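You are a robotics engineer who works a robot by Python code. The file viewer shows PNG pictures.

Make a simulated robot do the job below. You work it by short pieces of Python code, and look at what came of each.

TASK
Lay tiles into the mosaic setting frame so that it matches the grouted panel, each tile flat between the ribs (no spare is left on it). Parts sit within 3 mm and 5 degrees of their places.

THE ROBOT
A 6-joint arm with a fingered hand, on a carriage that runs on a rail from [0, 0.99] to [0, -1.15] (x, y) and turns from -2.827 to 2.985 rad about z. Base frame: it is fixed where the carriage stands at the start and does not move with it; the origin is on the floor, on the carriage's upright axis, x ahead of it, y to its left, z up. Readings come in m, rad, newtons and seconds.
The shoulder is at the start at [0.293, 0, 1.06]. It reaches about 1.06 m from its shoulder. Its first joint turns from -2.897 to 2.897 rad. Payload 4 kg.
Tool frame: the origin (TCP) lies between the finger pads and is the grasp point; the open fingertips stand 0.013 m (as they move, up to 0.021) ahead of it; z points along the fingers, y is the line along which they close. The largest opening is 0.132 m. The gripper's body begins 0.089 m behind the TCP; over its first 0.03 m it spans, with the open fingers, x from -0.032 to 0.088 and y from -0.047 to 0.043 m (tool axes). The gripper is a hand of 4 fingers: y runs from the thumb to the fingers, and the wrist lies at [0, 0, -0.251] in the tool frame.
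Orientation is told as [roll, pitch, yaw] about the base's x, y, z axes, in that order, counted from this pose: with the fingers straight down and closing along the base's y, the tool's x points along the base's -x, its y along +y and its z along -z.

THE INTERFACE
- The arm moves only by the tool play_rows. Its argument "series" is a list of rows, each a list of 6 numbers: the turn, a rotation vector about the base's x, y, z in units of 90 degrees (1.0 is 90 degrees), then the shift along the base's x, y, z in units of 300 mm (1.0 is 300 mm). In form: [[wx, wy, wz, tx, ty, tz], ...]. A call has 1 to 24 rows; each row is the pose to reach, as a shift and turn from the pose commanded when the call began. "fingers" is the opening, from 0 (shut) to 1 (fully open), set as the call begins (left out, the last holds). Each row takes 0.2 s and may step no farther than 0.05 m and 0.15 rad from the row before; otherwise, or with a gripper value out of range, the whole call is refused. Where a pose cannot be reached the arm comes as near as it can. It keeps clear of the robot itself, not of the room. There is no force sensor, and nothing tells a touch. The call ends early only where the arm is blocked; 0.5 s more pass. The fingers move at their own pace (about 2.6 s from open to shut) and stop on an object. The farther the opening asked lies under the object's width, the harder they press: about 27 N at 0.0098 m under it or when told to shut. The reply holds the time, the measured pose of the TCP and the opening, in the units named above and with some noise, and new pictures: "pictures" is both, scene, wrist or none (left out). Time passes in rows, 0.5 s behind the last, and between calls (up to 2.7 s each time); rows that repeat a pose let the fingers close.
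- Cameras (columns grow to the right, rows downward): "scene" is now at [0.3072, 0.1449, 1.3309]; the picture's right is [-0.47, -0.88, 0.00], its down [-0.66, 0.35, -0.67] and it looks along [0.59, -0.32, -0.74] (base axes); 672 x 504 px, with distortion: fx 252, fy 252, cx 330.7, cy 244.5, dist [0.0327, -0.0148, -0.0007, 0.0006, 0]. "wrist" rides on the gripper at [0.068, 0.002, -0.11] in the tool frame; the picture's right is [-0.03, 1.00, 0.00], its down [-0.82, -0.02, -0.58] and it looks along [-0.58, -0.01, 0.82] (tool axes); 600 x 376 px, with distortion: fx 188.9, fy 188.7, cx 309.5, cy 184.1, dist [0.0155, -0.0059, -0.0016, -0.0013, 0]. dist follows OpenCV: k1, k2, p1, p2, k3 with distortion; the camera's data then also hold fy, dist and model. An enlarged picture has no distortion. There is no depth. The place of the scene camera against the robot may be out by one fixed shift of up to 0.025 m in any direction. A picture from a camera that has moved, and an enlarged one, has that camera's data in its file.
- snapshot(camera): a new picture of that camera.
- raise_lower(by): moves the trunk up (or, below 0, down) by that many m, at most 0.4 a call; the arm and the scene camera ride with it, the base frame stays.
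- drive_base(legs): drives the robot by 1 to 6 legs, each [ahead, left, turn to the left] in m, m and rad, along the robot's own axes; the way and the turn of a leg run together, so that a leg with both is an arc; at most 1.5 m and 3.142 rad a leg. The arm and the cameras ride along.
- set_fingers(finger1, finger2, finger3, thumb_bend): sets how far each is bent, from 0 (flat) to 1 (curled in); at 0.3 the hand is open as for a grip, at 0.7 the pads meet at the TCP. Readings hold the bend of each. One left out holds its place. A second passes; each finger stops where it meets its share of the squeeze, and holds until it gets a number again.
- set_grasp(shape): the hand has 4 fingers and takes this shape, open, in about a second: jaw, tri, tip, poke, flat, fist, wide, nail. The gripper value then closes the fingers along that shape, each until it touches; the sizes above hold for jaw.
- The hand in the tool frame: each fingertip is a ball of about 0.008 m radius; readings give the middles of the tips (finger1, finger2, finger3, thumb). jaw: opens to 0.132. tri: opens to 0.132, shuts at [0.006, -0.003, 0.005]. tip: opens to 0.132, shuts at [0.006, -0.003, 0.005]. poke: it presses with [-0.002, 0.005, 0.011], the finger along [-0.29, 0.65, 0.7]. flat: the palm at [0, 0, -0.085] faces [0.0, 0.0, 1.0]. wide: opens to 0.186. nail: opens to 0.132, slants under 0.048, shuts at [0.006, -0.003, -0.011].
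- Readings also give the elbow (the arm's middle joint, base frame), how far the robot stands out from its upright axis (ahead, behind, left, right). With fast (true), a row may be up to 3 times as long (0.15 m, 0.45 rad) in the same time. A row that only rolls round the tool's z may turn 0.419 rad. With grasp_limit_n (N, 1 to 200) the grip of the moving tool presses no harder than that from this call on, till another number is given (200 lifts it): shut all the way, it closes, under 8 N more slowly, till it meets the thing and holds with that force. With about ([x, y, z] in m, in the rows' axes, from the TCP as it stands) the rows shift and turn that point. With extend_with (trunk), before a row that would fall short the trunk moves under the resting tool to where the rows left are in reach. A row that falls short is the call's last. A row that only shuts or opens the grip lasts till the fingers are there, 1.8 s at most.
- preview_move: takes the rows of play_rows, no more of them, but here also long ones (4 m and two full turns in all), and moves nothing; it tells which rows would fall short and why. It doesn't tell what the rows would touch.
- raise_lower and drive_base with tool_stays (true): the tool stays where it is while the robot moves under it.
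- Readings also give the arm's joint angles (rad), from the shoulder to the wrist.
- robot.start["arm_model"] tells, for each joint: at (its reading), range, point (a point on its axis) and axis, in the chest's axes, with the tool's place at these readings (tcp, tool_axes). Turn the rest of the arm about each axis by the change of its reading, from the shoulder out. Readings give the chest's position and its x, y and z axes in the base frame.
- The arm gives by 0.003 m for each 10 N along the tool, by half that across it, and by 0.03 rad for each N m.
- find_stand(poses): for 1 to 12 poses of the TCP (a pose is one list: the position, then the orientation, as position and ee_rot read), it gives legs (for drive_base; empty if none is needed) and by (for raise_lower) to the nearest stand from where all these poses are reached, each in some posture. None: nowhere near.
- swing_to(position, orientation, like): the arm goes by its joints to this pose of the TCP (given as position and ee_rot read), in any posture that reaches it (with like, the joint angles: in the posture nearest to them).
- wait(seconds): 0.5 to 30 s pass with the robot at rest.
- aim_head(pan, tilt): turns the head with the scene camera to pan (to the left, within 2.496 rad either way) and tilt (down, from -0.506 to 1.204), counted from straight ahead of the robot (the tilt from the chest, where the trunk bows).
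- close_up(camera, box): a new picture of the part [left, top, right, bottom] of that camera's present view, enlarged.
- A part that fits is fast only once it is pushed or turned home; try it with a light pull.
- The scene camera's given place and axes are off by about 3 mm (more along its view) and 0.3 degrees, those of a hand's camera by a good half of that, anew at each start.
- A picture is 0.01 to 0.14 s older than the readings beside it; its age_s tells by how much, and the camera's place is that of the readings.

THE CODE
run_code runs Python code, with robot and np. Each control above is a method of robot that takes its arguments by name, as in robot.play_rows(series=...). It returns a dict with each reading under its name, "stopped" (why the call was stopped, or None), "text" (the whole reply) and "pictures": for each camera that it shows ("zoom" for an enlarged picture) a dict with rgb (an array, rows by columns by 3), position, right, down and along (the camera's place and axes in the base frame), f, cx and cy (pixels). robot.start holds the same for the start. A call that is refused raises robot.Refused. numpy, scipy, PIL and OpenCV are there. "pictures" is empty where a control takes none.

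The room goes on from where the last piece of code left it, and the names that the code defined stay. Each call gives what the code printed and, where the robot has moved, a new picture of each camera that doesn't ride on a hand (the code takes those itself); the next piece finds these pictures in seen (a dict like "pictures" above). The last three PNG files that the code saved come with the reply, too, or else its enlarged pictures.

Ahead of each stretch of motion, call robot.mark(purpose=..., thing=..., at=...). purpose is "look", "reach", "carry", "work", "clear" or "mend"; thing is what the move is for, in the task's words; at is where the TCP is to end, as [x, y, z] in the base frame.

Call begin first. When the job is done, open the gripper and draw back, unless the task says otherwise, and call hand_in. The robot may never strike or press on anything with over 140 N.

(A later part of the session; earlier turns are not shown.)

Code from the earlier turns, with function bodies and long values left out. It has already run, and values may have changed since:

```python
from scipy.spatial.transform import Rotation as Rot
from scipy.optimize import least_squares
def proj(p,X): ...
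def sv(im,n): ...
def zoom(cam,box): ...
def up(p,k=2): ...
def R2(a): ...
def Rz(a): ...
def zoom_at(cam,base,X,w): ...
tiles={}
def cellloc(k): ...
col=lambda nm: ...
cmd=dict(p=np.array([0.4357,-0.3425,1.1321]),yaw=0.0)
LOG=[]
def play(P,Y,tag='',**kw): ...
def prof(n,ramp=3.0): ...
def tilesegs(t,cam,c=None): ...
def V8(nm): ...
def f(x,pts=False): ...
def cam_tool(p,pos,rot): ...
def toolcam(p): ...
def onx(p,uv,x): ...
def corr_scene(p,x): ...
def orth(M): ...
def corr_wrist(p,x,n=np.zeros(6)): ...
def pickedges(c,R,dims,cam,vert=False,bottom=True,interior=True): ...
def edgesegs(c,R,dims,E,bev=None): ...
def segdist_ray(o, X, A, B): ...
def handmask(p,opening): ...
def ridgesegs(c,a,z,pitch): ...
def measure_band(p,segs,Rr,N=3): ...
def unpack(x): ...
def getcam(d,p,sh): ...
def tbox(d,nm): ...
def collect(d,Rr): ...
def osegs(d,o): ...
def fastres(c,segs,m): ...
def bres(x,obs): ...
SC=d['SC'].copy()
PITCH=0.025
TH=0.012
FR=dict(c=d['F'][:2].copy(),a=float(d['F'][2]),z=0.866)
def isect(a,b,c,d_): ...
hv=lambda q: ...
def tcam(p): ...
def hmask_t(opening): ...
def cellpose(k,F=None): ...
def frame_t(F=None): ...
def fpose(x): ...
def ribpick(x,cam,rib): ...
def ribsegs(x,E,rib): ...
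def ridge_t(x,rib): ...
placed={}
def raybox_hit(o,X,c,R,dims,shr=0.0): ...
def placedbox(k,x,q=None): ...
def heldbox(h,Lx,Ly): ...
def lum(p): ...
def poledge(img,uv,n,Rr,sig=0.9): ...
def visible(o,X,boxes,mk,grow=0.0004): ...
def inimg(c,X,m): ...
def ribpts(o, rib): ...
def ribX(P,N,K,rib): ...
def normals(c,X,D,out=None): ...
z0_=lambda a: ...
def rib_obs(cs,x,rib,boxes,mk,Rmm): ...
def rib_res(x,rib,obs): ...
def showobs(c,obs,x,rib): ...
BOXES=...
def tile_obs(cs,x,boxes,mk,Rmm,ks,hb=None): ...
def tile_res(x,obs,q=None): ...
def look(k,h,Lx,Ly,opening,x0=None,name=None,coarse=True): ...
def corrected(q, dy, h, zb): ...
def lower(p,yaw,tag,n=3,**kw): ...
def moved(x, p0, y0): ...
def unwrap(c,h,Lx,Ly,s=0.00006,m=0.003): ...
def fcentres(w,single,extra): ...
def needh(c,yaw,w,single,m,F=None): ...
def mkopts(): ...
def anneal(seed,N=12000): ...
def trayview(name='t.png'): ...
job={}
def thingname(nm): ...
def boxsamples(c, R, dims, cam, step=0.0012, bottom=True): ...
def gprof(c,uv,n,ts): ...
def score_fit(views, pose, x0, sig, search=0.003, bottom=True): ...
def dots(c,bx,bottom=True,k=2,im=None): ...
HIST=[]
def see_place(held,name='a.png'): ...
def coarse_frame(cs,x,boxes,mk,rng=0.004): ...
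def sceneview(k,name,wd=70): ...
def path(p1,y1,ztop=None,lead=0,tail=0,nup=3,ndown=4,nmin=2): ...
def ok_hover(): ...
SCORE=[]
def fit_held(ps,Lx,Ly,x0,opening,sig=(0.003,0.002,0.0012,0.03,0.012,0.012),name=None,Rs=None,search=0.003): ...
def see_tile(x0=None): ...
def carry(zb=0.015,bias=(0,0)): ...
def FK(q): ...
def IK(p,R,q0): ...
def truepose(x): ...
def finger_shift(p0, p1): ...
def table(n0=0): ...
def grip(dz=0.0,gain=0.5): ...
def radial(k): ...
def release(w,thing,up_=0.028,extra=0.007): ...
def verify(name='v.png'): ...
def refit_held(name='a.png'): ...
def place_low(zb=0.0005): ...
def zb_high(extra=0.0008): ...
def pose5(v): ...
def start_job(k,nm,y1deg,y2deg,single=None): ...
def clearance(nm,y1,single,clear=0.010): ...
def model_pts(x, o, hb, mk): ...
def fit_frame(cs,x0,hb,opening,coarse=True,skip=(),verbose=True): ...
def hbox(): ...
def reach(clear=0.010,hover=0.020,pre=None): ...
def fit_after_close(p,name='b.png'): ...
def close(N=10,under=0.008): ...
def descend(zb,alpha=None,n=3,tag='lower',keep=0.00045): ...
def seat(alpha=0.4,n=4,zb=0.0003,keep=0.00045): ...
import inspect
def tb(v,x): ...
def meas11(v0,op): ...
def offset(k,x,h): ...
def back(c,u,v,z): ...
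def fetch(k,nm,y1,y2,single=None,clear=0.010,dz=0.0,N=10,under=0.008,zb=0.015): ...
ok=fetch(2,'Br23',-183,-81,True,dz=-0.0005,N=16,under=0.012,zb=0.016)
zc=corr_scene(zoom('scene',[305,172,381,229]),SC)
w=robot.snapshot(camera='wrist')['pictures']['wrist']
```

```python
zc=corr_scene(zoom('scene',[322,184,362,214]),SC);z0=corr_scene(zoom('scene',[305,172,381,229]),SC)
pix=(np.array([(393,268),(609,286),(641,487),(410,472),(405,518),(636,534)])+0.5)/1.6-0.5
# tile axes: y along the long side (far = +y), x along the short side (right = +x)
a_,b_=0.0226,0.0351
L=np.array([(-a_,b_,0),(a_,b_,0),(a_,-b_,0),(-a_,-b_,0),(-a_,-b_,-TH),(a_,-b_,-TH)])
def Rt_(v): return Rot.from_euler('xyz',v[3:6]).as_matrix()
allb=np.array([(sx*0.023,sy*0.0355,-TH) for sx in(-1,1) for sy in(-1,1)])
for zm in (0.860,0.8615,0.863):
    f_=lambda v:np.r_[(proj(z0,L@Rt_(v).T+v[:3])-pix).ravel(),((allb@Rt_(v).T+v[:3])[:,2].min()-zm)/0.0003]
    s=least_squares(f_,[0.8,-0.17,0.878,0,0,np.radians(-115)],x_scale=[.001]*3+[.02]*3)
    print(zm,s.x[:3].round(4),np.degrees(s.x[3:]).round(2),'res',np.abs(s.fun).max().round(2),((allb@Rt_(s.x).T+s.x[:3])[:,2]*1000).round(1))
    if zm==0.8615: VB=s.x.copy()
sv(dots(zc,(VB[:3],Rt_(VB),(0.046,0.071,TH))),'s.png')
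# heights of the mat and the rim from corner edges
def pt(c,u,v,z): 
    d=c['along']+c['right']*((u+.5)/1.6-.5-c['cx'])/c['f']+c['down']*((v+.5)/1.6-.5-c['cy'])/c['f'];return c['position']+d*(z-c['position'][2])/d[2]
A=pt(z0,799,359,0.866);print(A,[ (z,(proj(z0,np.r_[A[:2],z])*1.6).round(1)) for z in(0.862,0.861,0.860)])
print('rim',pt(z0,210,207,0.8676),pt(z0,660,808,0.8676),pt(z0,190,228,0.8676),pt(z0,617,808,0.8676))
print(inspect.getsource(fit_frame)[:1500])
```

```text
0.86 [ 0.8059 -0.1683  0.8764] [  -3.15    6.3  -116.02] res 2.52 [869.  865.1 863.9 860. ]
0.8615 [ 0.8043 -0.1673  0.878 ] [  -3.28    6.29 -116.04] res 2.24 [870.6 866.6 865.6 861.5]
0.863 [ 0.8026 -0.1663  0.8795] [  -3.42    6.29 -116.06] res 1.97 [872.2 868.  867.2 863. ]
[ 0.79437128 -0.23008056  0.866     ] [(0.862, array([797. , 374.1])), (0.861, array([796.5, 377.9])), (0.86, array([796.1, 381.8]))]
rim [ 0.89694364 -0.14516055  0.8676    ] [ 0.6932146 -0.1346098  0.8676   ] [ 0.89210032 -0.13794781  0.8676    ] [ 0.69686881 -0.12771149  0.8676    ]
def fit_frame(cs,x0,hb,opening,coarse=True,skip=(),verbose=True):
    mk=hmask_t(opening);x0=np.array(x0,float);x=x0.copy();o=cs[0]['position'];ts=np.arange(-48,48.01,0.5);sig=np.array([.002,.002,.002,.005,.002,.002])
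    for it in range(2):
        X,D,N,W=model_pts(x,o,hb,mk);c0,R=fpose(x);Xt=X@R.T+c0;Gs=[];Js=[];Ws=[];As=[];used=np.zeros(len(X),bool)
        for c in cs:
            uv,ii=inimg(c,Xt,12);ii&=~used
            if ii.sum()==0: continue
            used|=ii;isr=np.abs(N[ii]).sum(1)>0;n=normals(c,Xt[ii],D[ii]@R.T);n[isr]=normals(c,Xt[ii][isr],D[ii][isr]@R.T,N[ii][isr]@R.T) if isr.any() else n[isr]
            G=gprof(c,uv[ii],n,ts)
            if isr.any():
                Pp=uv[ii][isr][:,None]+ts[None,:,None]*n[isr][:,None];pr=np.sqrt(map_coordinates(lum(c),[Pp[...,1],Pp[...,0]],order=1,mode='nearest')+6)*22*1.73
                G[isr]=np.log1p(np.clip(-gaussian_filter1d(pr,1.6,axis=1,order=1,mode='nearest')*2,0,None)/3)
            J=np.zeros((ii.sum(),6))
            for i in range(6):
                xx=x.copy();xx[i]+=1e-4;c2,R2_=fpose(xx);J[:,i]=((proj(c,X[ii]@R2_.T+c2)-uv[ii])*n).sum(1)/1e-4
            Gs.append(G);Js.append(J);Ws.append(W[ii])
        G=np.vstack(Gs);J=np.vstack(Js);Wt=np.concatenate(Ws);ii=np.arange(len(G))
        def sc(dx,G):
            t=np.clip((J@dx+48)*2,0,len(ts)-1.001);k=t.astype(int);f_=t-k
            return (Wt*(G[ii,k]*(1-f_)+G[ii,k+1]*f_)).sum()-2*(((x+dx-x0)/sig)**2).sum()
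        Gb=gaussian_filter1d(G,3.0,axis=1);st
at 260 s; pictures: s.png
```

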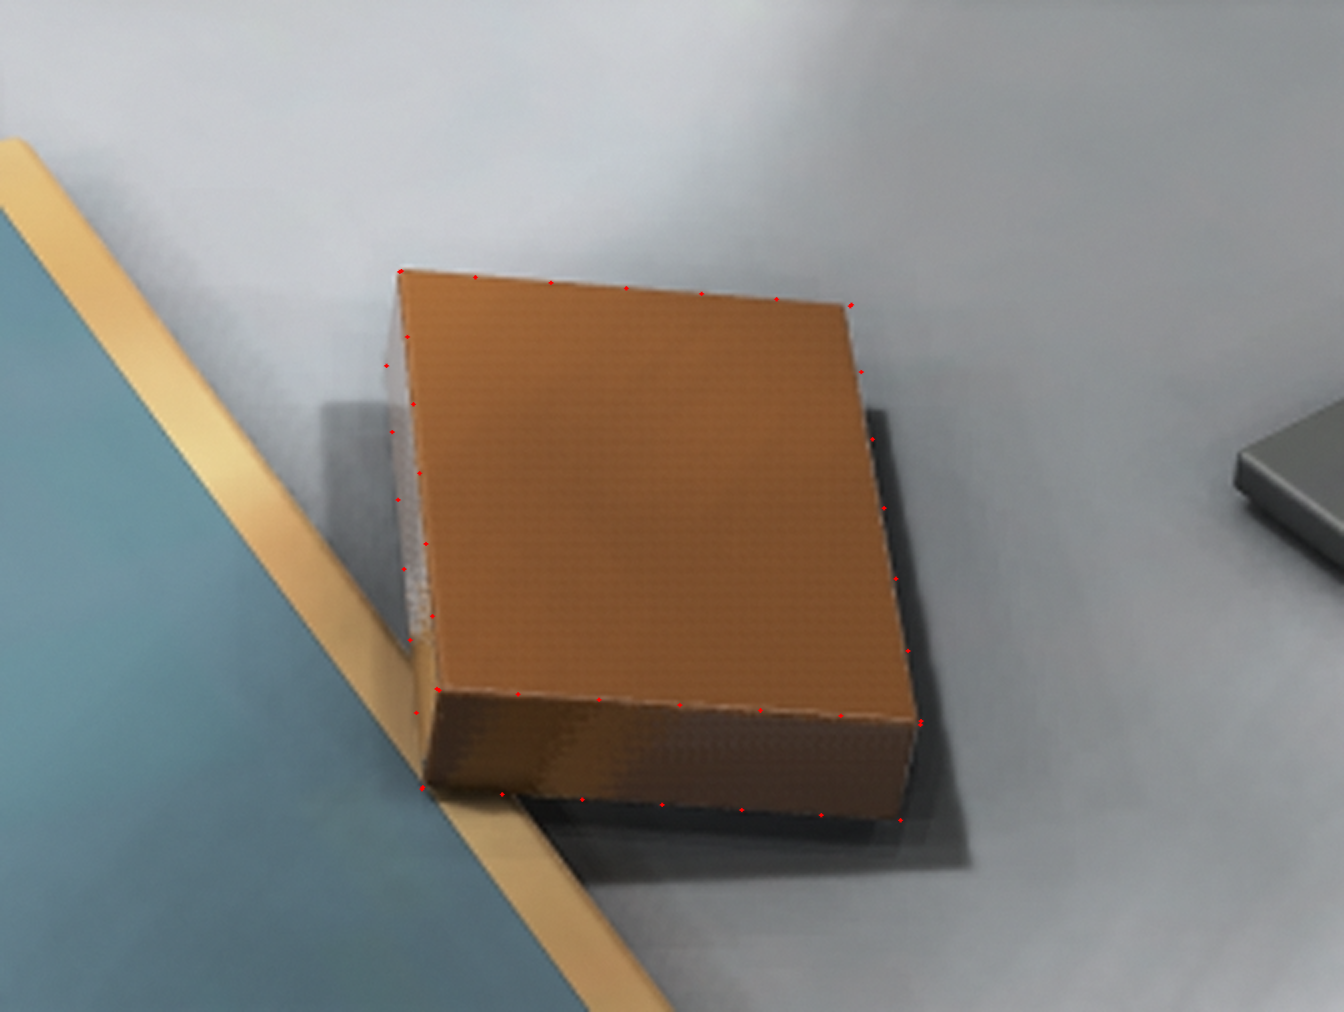

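```python
from scipy.spatial.transform import Slerp
cmd['R']=Rz(cmd['yaw'])
def rowsR(P,Rs): return [[*map(float,Rot.from_matrix(R@cmd['R'].T).as_rotvec()/(np.pi/2)),*map(float,(p-cmd['p'])/0.3)] for p,R in zip(P,Rs)]
def playR(P,Rs,tag='',**kw):
    r=robot.play_rows(series=rowsR(P,Rs),**kw)
    cmd['p']=np.array(P[-1],float);cmd['R']=np.array(Rs[-1]);y=np.arctan2(cmd['R'][1,0],cmd['R'][0,0]);cmd['yaw']+=(y-cmd['yaw']+np.pi)%(2*np.pi)-np.pi
    LOG.append((tag,cmd['p'].copy(),cmd['yaw'],{k:v for k,v in r.items() if k!='pictures'}))
    er=Rot.from_matrix(Rot.from_euler('xyz',r['ee_rot']).as_matrix()@cmd['R'].T).as_rotvec()
    print(tag,'t',r['t'],'n',len(P),'err mm',((np.array(r['position'])-cmd['p'])*1000).round(1),'rot',er.round(3),'open',r['opening'],'stop',r['stopped'])
    if r['stopped']: print(r['text'])
    return r
def interpR(R0_,R1_,s): return Slerp([0,1],Rot.from_matrix([R0_,R1_]))(np.clip(s,0,1)).as_matrix()
def pathR(p1,R1,ztop,lead=0,tail=0):
    y1=np.arctan2(R1[1,0],R1[0,0]);y1=cmd['yaw']+(y1-cmd['yaw']+np.pi)%(2*np.pi)-np.pi
    for nmin in range(2,20):
        P,Y=path(p1,y1,ztop=ztop,lead=lead,tail=tail,nmin=nmin);s=(Y-cmd['yaw'])/(y1-cmd['yaw']);Rs=interpR(cmd['R'],R1,s)
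        if max(np.linalg.norm(Rot.from_matrix(a@b.T).as_rotvec()) for a,b in zip(Rs,[cmd['R']]+list(Rs[:-1])))<0.146: return P,Rs
def lowerR(p,R,tag,n=3,**kw):
    u=np.array({1:[1],2:[.6,1],3:[.3,.75,1],4:[.2,.55,.87,1]}[n]);s=np.array({1:[1],2:[.8,1],3:[.6,1,1],4:[.55,1,1,1]}[n]);d=p-cmd['p'];ax=R[:,2];da=(d@ax)*ax
    return playR(cmd['p']+u[:,None]*da+s[:,None]*(d-da),interpR(cmd['R'],R,s),tag,**kw)
job.clear();job.update(k=2,nm='Br23',w=0.071,l=0.046,single=False,thing=thingname('Br23'),g=np.array([-0.001,0.0009]),open=0.081)
cB=np.array([0.8059,-0.1683,0.8764]);RB=Rot.from_euler('xyz',[-3.15,6.3,-116.02],degrees=True).as_matrix()
tg=cB-RB@np.r_[job['g'],-0.0245]
P,Rs=pathR(tg,RB,0.922);print(P.round(4))
pv=robot.preview_move(series=rowsR(P,Rs));print(pv['text'])
if pv['text'].startswith('every row'):
    robot.mark(purpose='mend',thing=job['thing'],at=[float(a) for a in cB-RB@np.r_[job['g'],-0.0044]])
    r=playR(P,Rs,'reach',fingers=job['open']/0.132)
    x0=np.r_[job['g'],-0.0245,0,0,0];base=tcam(robot.snapshot(camera='wrist')['pictures']['wrist']);hz=zoom_at('wrist',base,x0[:3],200)
    job['h']=fit_held([hz],job['l'],job['w'],x0,job['open'],sig=(0.005,0.005,0.003,0.08,0.02,0.02),name='h.png',search=0.004)
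    zc=corr_scene(zoom('scene',[312,170,372,215]),SC);sv(up(zc,1.5),'s.png')
```

```text
[[ 0.7635 -0.3679  0.9039]
 [ 0.7671 -0.3506  0.9176]
 [ 0.7746 -0.3151  0.922 ]
 [ 0.7838 -0.2713  0.9194]
 [ 0.793  -0.2274  0.913 ]
 [ 0.8004 -0.192   0.9062]
 [ 0.8041 -0.1747  0.9021]
 [ 0.8047 -0.1718  0.9007]]
every row is in reach
fingertips at the last pose, as now bent (base frame): [[0.847, -0.171, 0.896], [0.831, -0.203, 0.892], [0.764, -0.171, 0.896], [0.78, -0.139, 0.9]]
reach t 262.4 n 8 err mm [1.6 2.6 1. ] rot [ 0.001 -0.003 -0.   ] open 0.0802 stop None
held mm [  1.15   1.11 -25.14] deg [ 0.74 -0.07  1.52] score 2.17
at 262 s; pictures: scene, h.png, s.png
```

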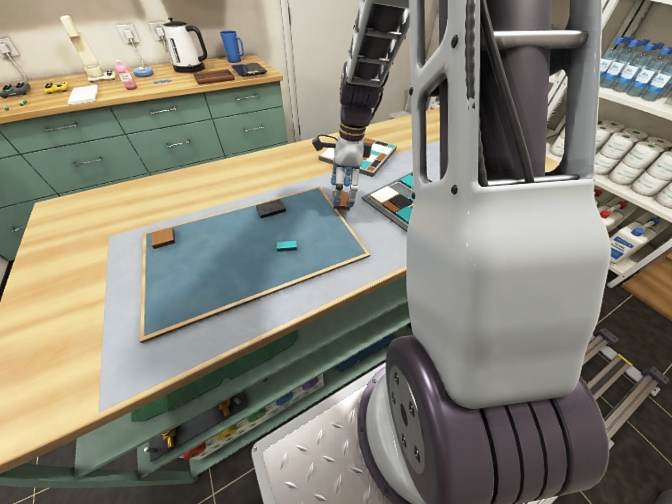

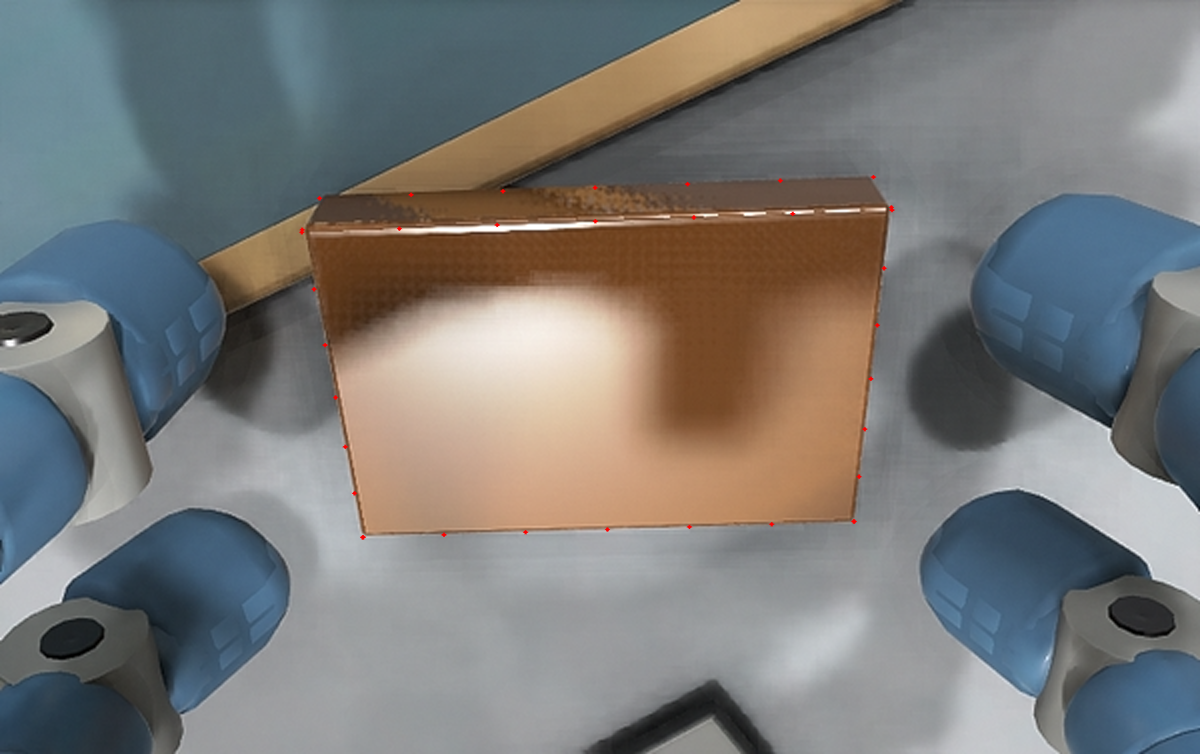

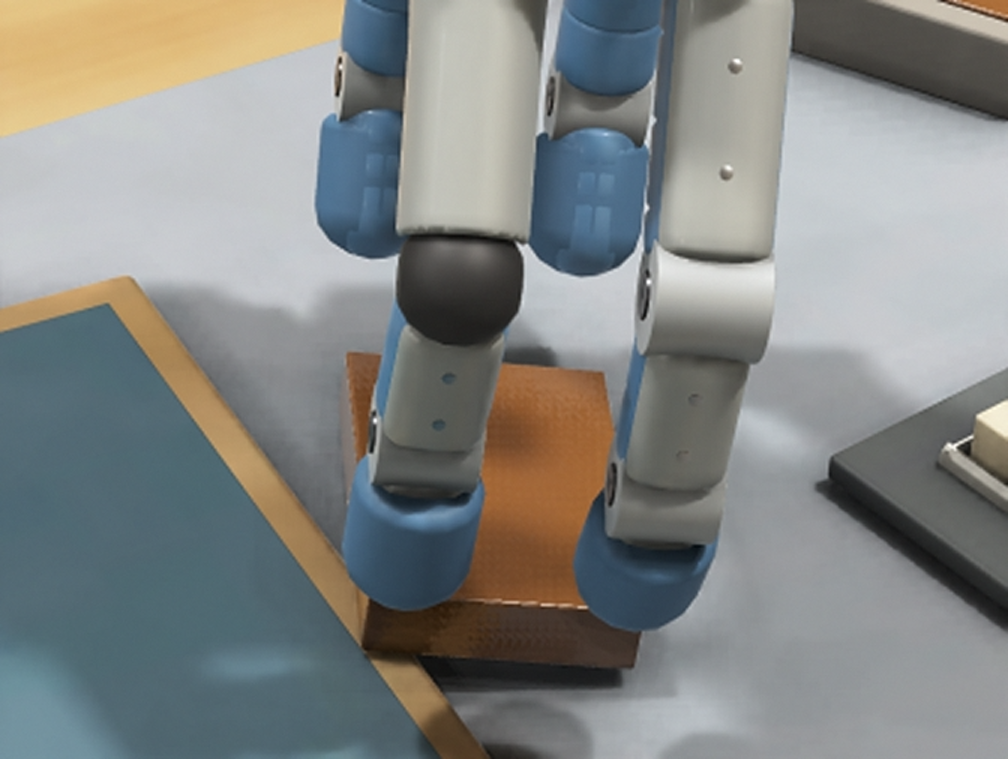

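```python
h=fit_held([hz],job['l'],job['w'],job['h']*[1,1,1,1,0,0],job['open'],sig=(0.005,0.005,0.003,0.08,0.004,0.004),search=0.002)
R1=cmd['R']@Rz(0.7*h[3]);e=h[:2]-job['g']
p=cmd['p']+cmd['R']@np.r_[0.6*e,h[2]+0.0042]
r=lowerR(p,R1,'down',n=3);job['z0']=zoom('wrist',hbox())
job['hpre']=fit_held([job['z0']],job['l'],job['w'],np.r_[job['g'],-0.0042,0,0,0],job['open'],sig=(0.004,0.004,0.002,0.05,0.006,0.006),name='b.png')
zc=corr_scene(zoom('scene',[318,176,368,213]),SC);sv(up(zc,1.5),'s.png')
```

```text
held mm [  0.99   1.16 -25.45] deg [0.41 0.   0.02] score 2.14
down t 263.2 n 3 err mm [1.  0.6 1.2] rot [ 0.002 -0.002  0.002] open 0.0802 stop None
held mm [-0.96  2.31 -4.  ] deg [0.   0.   0.65] score 2.06
at 263 s; pictures: scene, b.png, s.png
```

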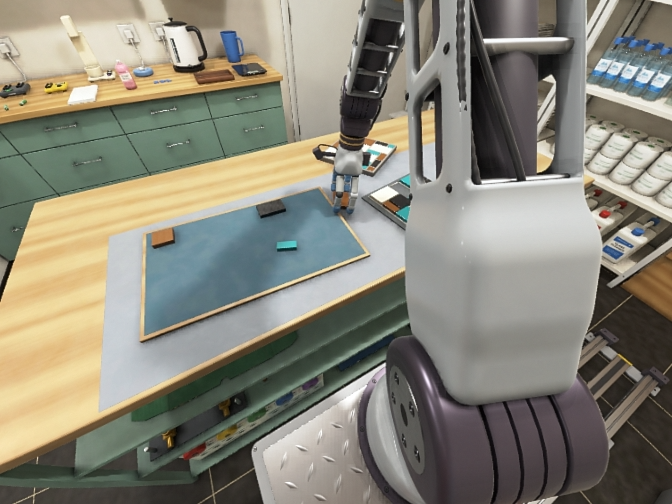

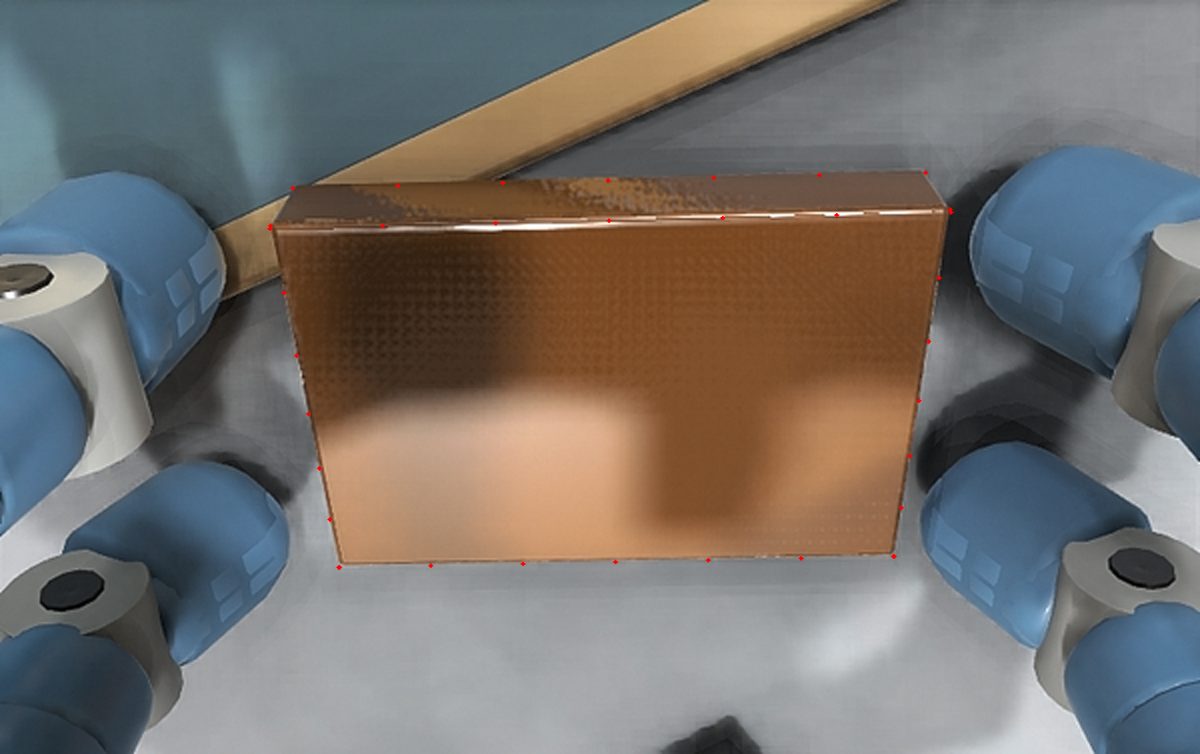

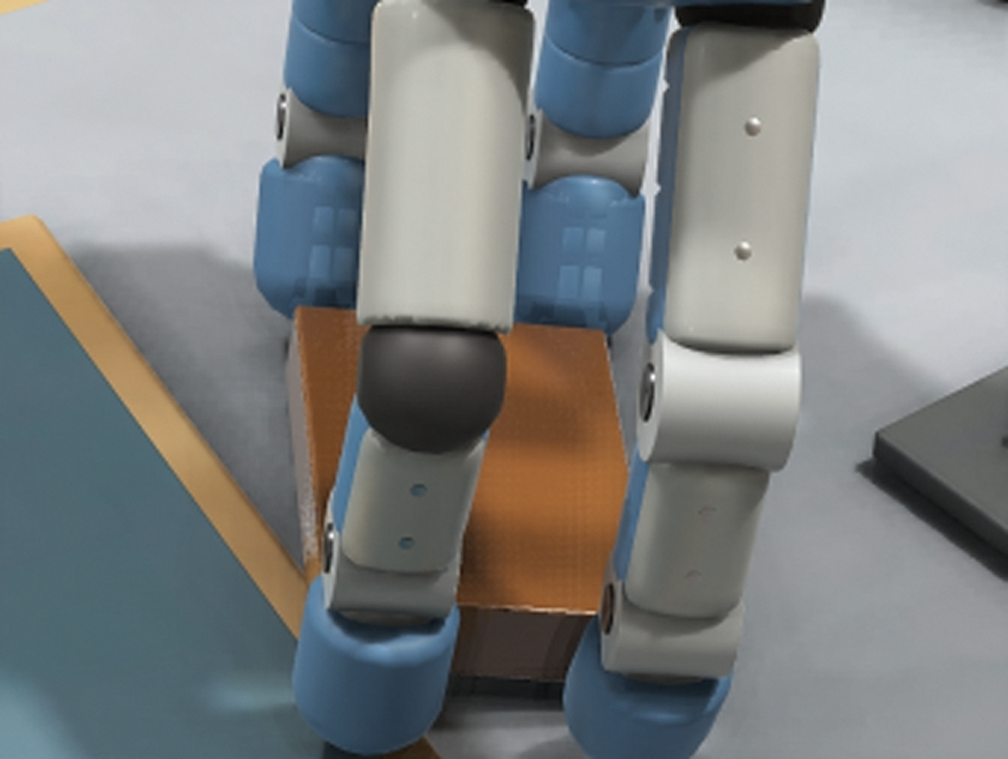

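```python
r=playR([cmd['p']],[cmd['R']],'close',fingers=(job['w']-0.008)/0.132,grasp_limit_n=13);print(r['fingertips'])
job['op']=job['w']-0.0035;job['opr']=r['opening'];job['z1']=zoom('wrist',hbox());job['fy']=0
job['h']=fit_held([job['z1']],job['l'],job['w'],job['hpre']+[0,-0.001,0.0003,0,0,0],job['op'],sig=(0.0002,0.002,0.0005,0.02,0.006,0.008),name='b.png',search=0.0024)
def frame_tR():
    Rf=cmd['R'].T@Rz(FR['a']);c=cmd['R'].T@(np.r_[FR['c'],FR['z']]-cmd['p']);return pose2x(c,Rf)
def pose2x(c,Rf):
    a,tx,ty=Rot.from_matrix(Rf).as_euler('zxy');return np.r_[c,a,tx,ty]
def movedR(x,p0,R0_):
    c,R=fpose(x);return pose2x(cmd['R'].T@(R0_@c+p0-cmd['p']),cmd['R'].T@R0_@R)
xt=np.array([0.01,0.02,0.03,1.5,0.1,-0.05]);assert np.allclose(pose2x(*fpose(xt)),xt)
def corners2():
    c0,R=fpose(job['x']);g,nx,ny=cellloc(2);hc,hR,_=heldbox(job['h'],0,0)
    Lc=np.array([(-.023,.0355,-TH),(.023,.0355,-TH),(-.023,-.0355,-TH),(.023,-.0355,-TH)])
    Q=(Lc@hR.T+hc-c0)@R-np.r_[g*PITCH,0]-np.array([(.0355,.023,0),(.0355,-.023,0),(-.0355,.023,0),(-.0355,-.023,0)])
    print('corners farL farR nearL nearR mm',(Q*1000).round(2).tolist());return Q
def see2(refit=True):
    if refit: refit_held()
    cs=[tcam(zoom('wrist',b_)) for b_ in BOXES]
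    x,ro,_=fit_frame(cs,movedR(job['x'],*job['poseR']),[heldbox(job['h'],job['l'],job['w'])],job['op'],True)
    job.update(x=x,poseR=(cmd['p'].copy(),cmd['R'].copy()),cs=cs);return corners2()
h=job['h']
if SCORE[-1]>1.5 and h[2]>-0.005 and abs(r['opening']-0.066)<0.003:
    hc,hR,_=heldbox(h,0,0);Rtile=Rz(FR['a']-np.pi/2)@Rot.from_euler('x',-7,degrees=True).as_matrix();Rh=Rtile@hR.T
    cc=cellpose(2)[0];E=np.r_[cc+R2(FR['a'])@[0.0355,0],FR['z']+0.0095];tg=E-Rh@(hc+hR@[0,0.0355,-TH])
    P,Rs=pathR(tg,Rh,0.925,lead=1,tail=2);pv=robot.preview_move(series=rowsR(P,Rs));print(pv['text'])
    if pv['text'].startswith('every row'):
        robot.mark(purpose='carry',thing=job['thing'],at=[float(a) for a in tg-[0,0,0.0085]])
        r=playR(P,Rs,'carry');job['x']=frame_tR();job['poseR']=(cmd['p'].copy(),cmd['R'].copy());Q=see2();sceneview(2,'s.png',60)
```

```text
close t 264.7 n 1 err mm [0.9 0.5 1.2] rot [ 0.003 -0.002  0.004] open 0.0655 stop None
[[0.0182, 0.0413, 0.0046], [-0.0174, 0.0416, 0.005], [-0.0182, -0.0415, 0.0049], [0.018, -0.0408, 0.0049]]
held mm [-0.92  0.94 -3.27] deg [ 0.18 -0.    1.12] score 2.05
every row is in reach
fingertips at the last pose, as now bent (base frame): [[0.801, -0.328, 0.885], [0.806, -0.364, 0.886], [0.726, -0.377, 0.896], [0.72, -0.341, 0.895]]
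carry t 267.4 n 11 err mm [ 0.6 -0.2  2. ] rot [0.003 0.002 0.001] open 0.0657 stop None
pads [-0.11  0.23 -0.26 -0.06]
slip mm [-0.06 -0.58] side -0.09 pitch 1.02 score 2.24
frame: shift from guess [ 0.2  0.7 -0.2] deg [ 0.13 -0.08 -0.12] score 2.28 ribs 97 res 0.18 ribs-all [-0.04 -0.03  0.07]
corners farL farR nearL nearR mm [[-0.74, -0.02, 9.37], [-0.85, -0.02, 9.35], [-0.22, 0.14, 17.93], [-0.33, 0.14, 17.91]]
at 267 s; pictures: scene, b.png, a.png, s.png
```

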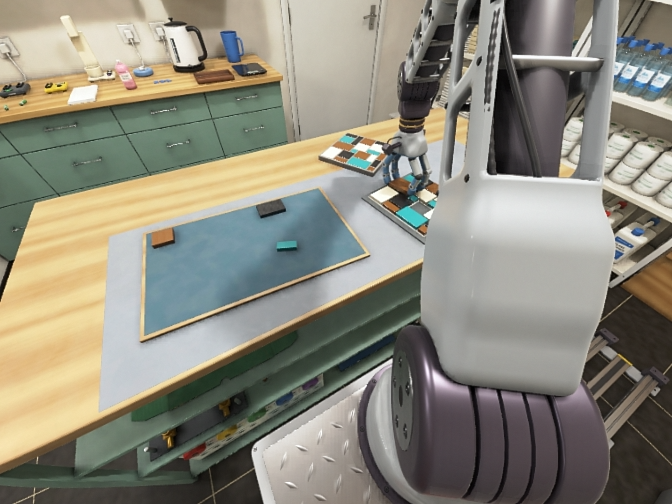

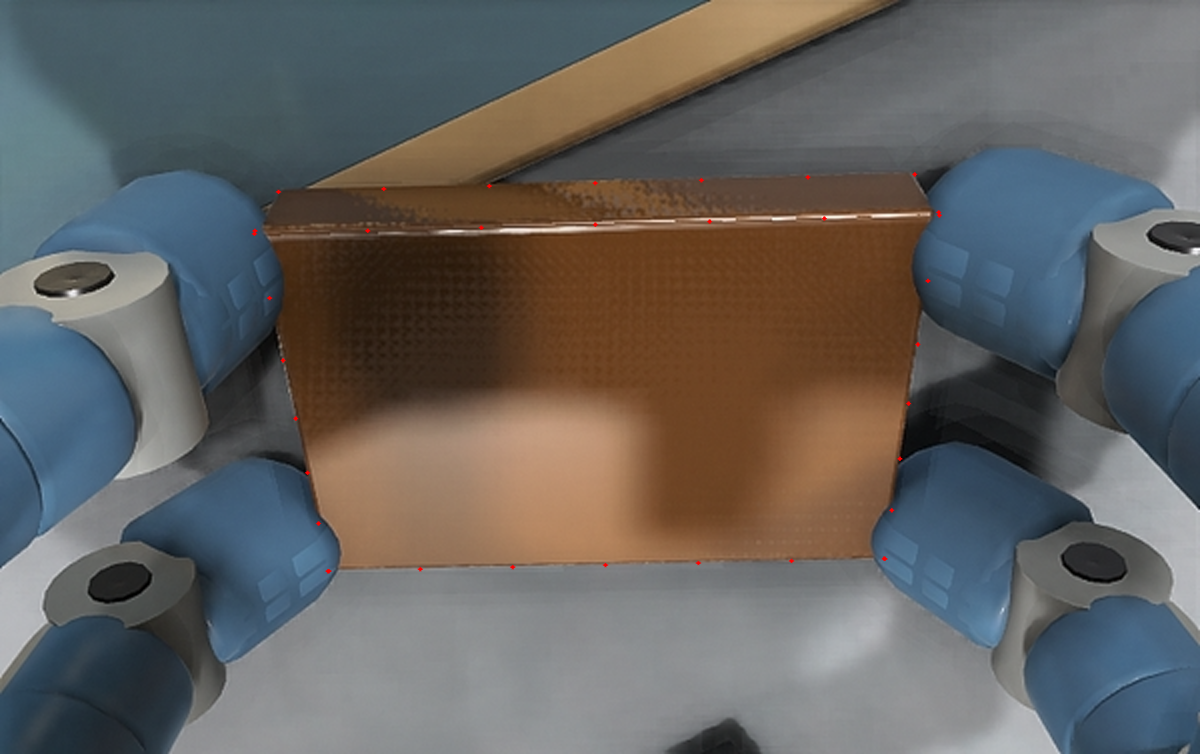

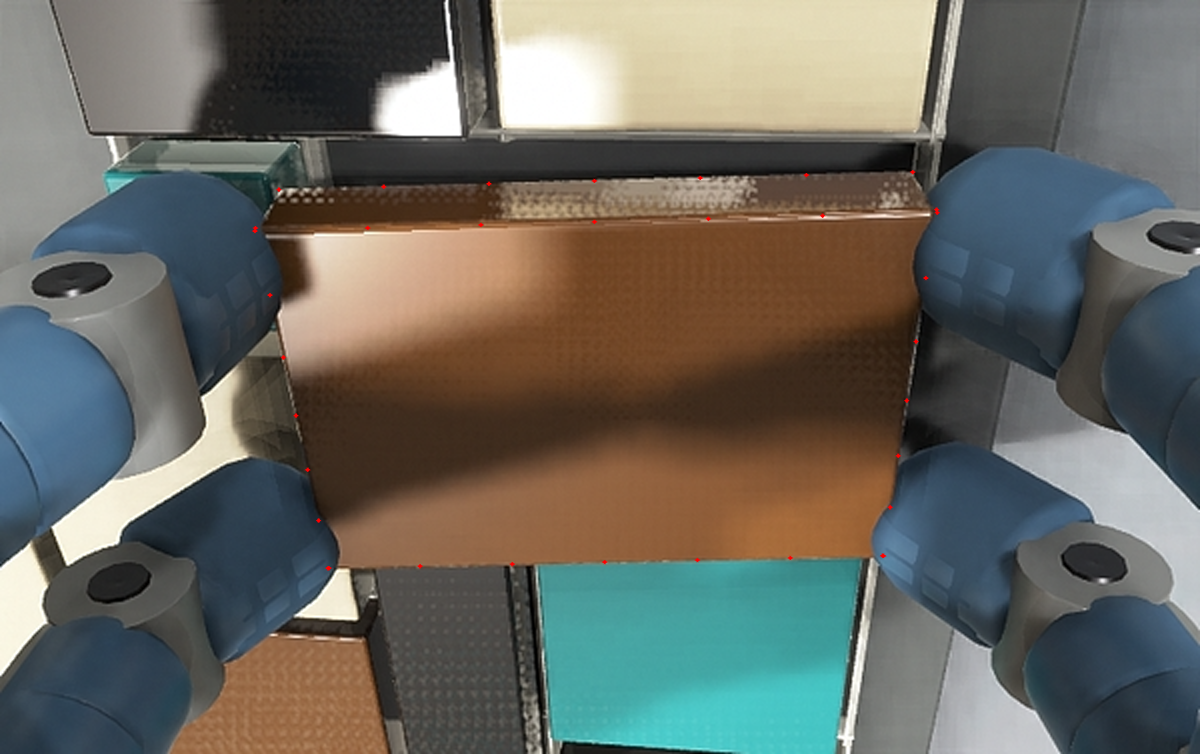

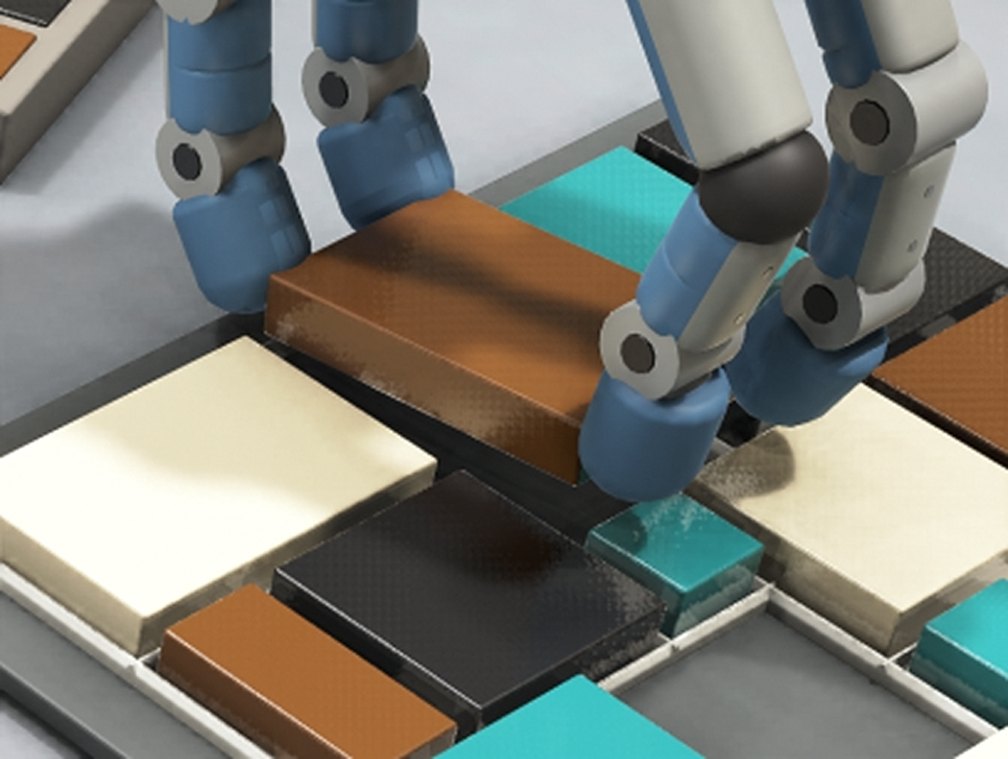

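```python
d=np.r_[R2(FR['a'])@np.array([0.0003,0.0]),-0.0072];p0=cmd['p'].copy()
r=playR([p0+d*[.8,.8,.45],p0+d*[1,1,.85],p0+d],[cmd['R']]*3,'seat');Q=see2();print(r['fingertips']);sceneview(2,'s.png',50)
```

```text
seat t 268.3 n 3 err mm [ 2.3 -0.4 -0.4] rot [ 0.003  0.002 -0.001] open 0.0657 stop None
pads [-0.17  0.23 -0.19 -0.06]
slip mm [-0.06  0.18] side -0.03 pitch 0.93 score 2.19
frame: shift from guess [ 0.2 -0.9  0.6] deg [-0.02  0.1  -0.1 ] score 2.28 ribs 88 res 0.17 ribs-all [-0.04 -0.09  0.14]
corners farL farR nearL nearR mm [[0.42, 0.25, 1.45], [0.33, 0.25, 1.42], [0.95, 0.38, 10.14], [0.86, 0.38, 10.11]]
[[0.0182, 0.0413, 0.0046], [-0.0174, 0.0416, 0.005], [-0.0182, -0.0415, 0.0049], [0.018, -0.0408, 0.0049]]
at 268 s; pictures: scene, a.png, s.png
```

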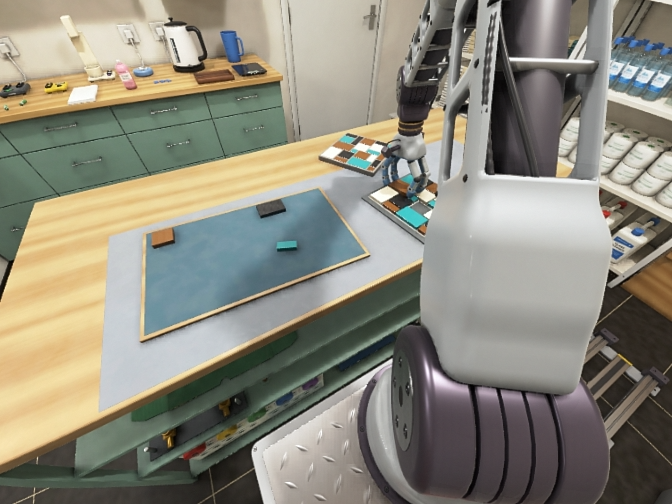

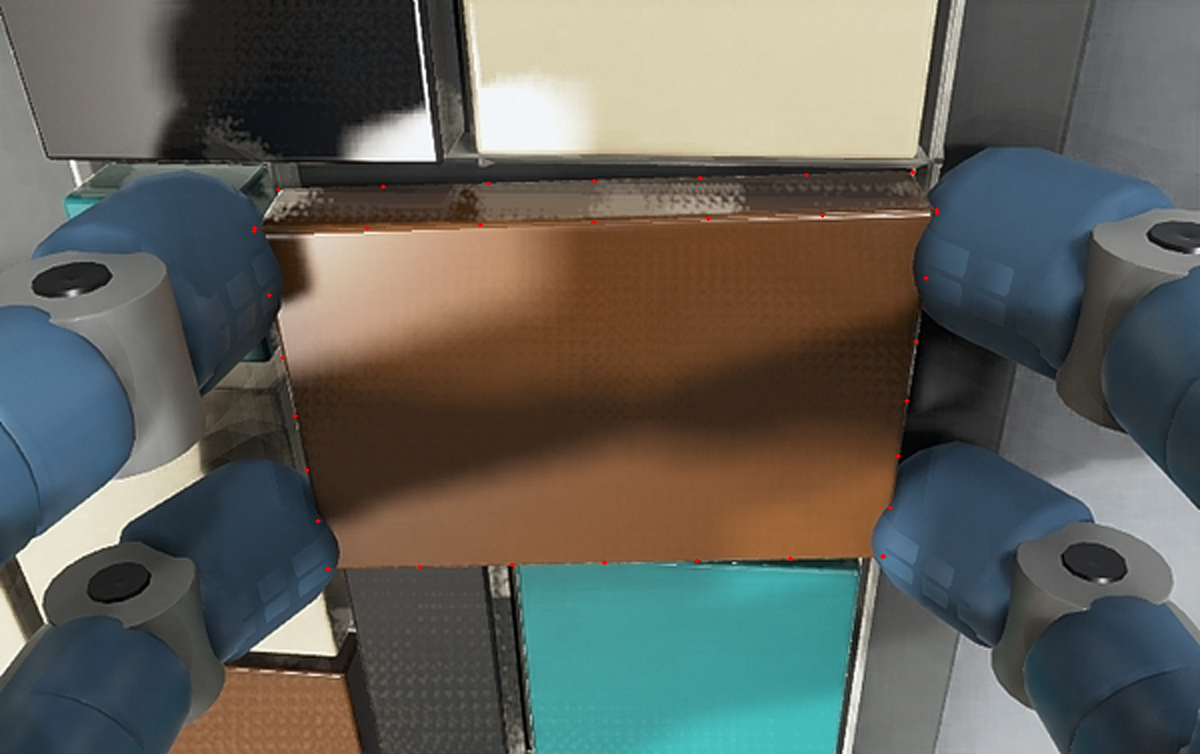

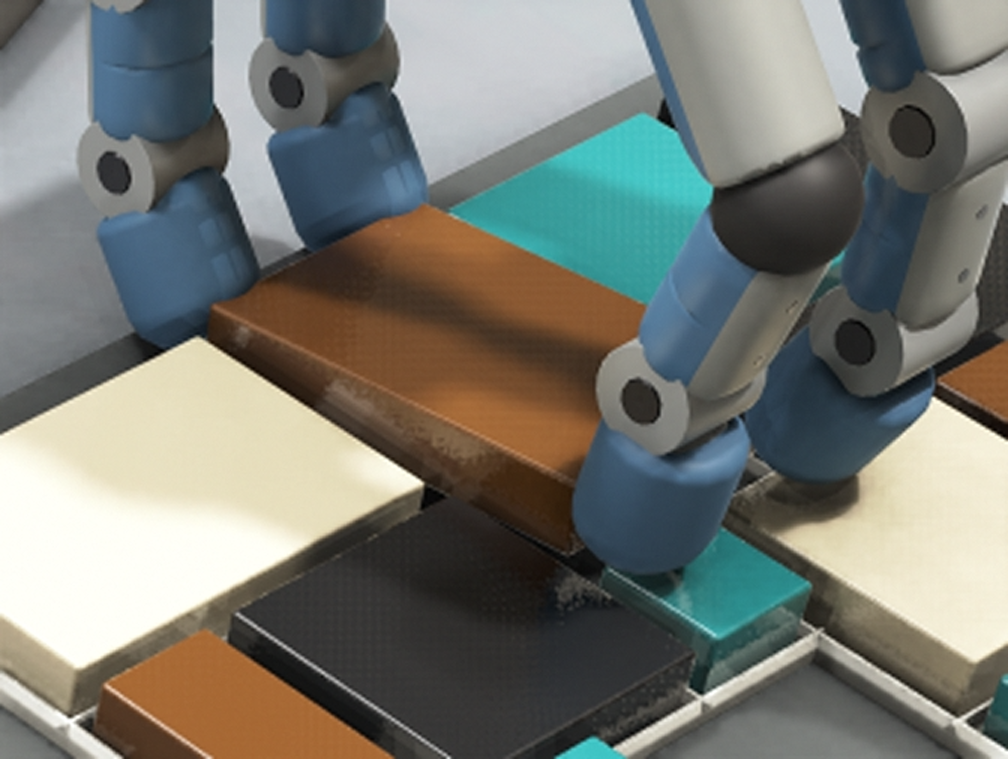

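```python
p0=cmd['p'].copy();yv=FR['a']-np.pi/2;u=np.array([0,0.16,0.55,0.9,1]);P=p0+u[:,None]*[0,0,0.026]
Rs=interpR(cmd['R'],Rz(yv),np.array([0,0,0.35,0.85,1]))
robot.mark(purpose='clear',thing=job['thing'],at=[float(a) for a in P[-1]])
r=playR(P,Rs,'release',fingers=(job['w']+0.007)/0.132)
job['x']=movedR(job['x'],*job['poseR']);job['pose']=(cmd['p'].copy(),cmd['yaw']);print(cmd);verify()
```

```text
release t 270.5 n 5 err mm [ 0.9 -0.2  2.2] rot [-0.004 -0.002 -0.002] open 0.0766 stop None
{'p': array([ 0.76314727, -0.35221842,  0.91391831]), 'yaw': np.float64(-1.4128418330940726), 'R': array([[ 0.1572985,  0.9875511, -0.       ],
       [-0.9875511,  0.1572985,  0.       ],
       [ 0.       ,  0.       ,  1.       ]])}
frame: shift from guess [-0.6  1.4 -1.1] deg [ 0.09 -1.19  0.15] score 2.18 ribs 122 res 0.31 ribs-all [-0.09  0.44 -0.04]
cell 2 tile at mm [-0.02 -0.64] deg -0.34 score 2.12
at 271 s; pictures: scene, v.png, s.png
```

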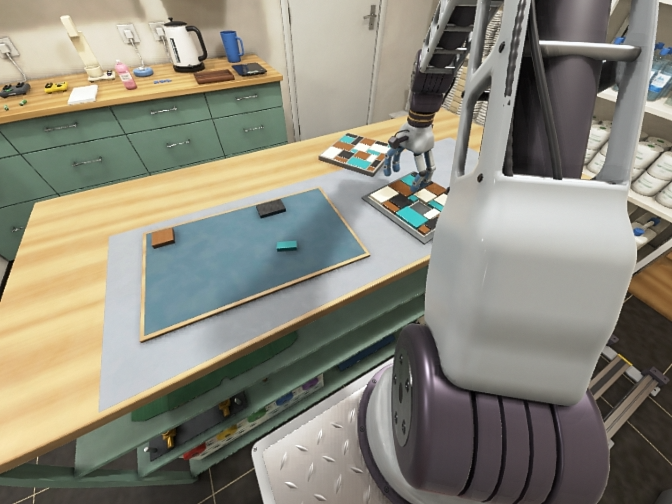

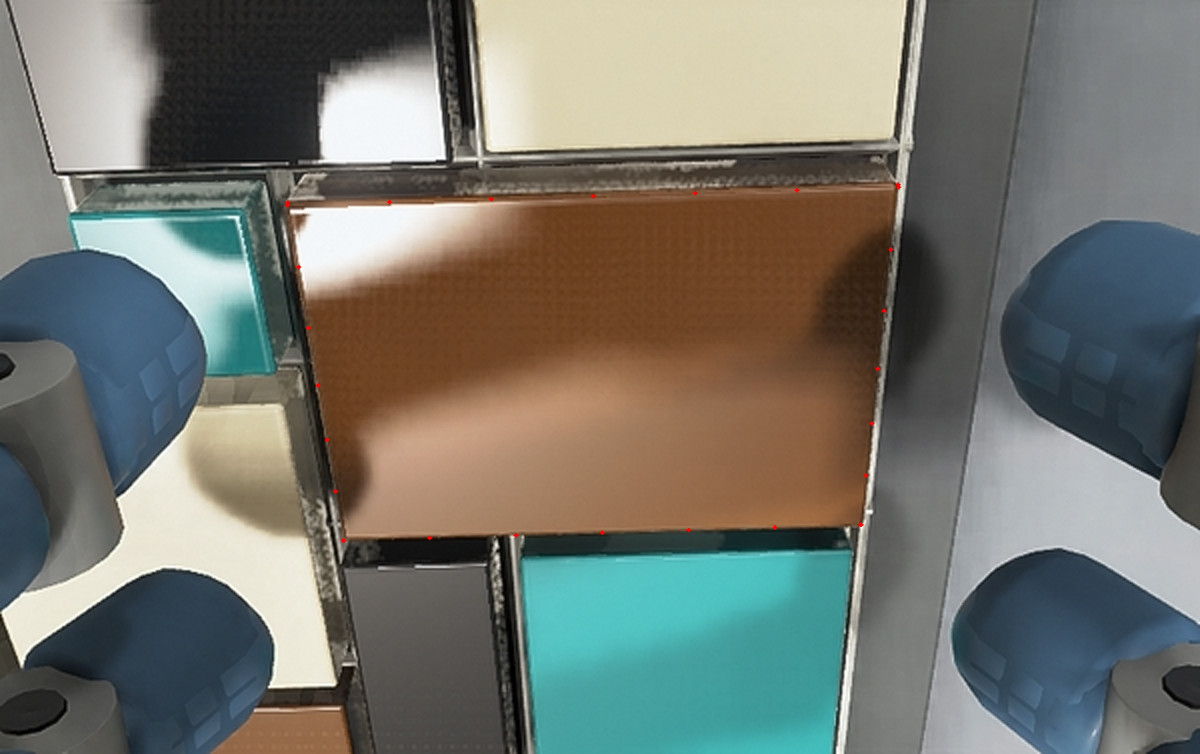

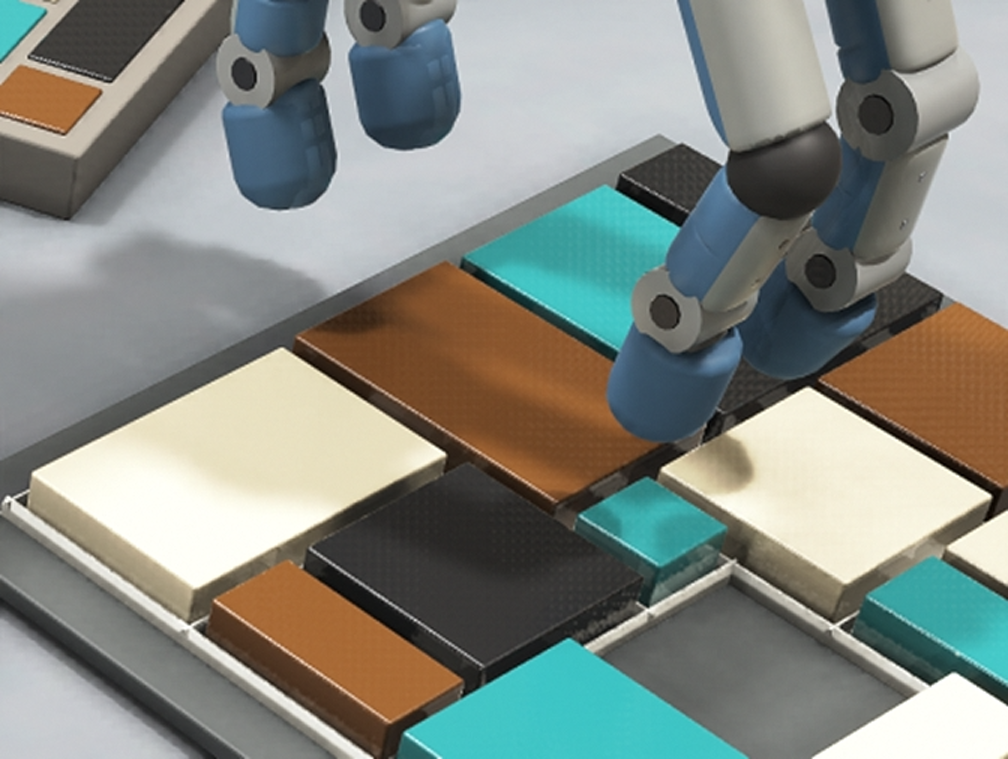

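```python
op=0.078;cs=[tcam(zoom('wrist',b_)) for b_ in BOXES];pk=placed.pop(2)
x,ro,_=fit_frame(cs,frame_t()+[0,0,-0.001,0,0,0],[placedbox(2,frame_t(),pk)],op,True);placed[2]=pk;print(x,job['x'])
def tiltfit(k,x,c,mk):
    oth=[placedbox(m,x) for m in placed if m!=k]
    def pose(v):
        bc,bR,dm=placedbox(k,x,v[:3]);return bc+[0,0,v[3]],bR@Rot.from_euler('xy',v[4:6]).as_matrix(),dm
    v,s=score_fit([(c,lambda X:visible(c['position'],X,oth,mk))],pose,np.r_[placed[k],0,0,0],(0.001,0.001,0.01,0.002,0.04,0.04),0.0008,bottom=False)
    print(k,(v[[0,1,3]]*1000).round(2),np.degrees(v[[2,4,5]]).round(2),round(s,2))
w=robot.snapshot(camera='wrist')['pictures']['wrist'];hz=tcam(zoom_at('wrist',tcam(w),placedbox(2,x)[0],180));tiltfit(2,x,hz,hmask_t(op))
sv(up(zoom('wrist',[330,100,380,131]),2),'a.png');sv(up(zoom('wrist',[240,105,290,136]),2),'b.png')
sv(np.vstack([up(job['z1']['rgb'][70:140,100:250],8),up(job['z1']['rgb'][70:140,350:500],8)]),'c.png')
```

```text
frame: shift from guess [-0.2  1.1  0.3] deg [ 0.23 -1.06  0.03] score 2.24 ribs 122 res 0.3 ribs-all [-0.08  0.39 -0.08]
[-0.00105777 -0.06290071 -0.04864664  1.57489098 -0.01846219  0.00047691] [-0.00105494 -0.06285699 -0.04861892  1.5746908  -0.02032127 -0.00121223]
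2 [0.19 0.59 2.7 ] [-0.04  0.87 -1.06] 2.52
at 271 s; pictures: a.png, b.png, c.png
```

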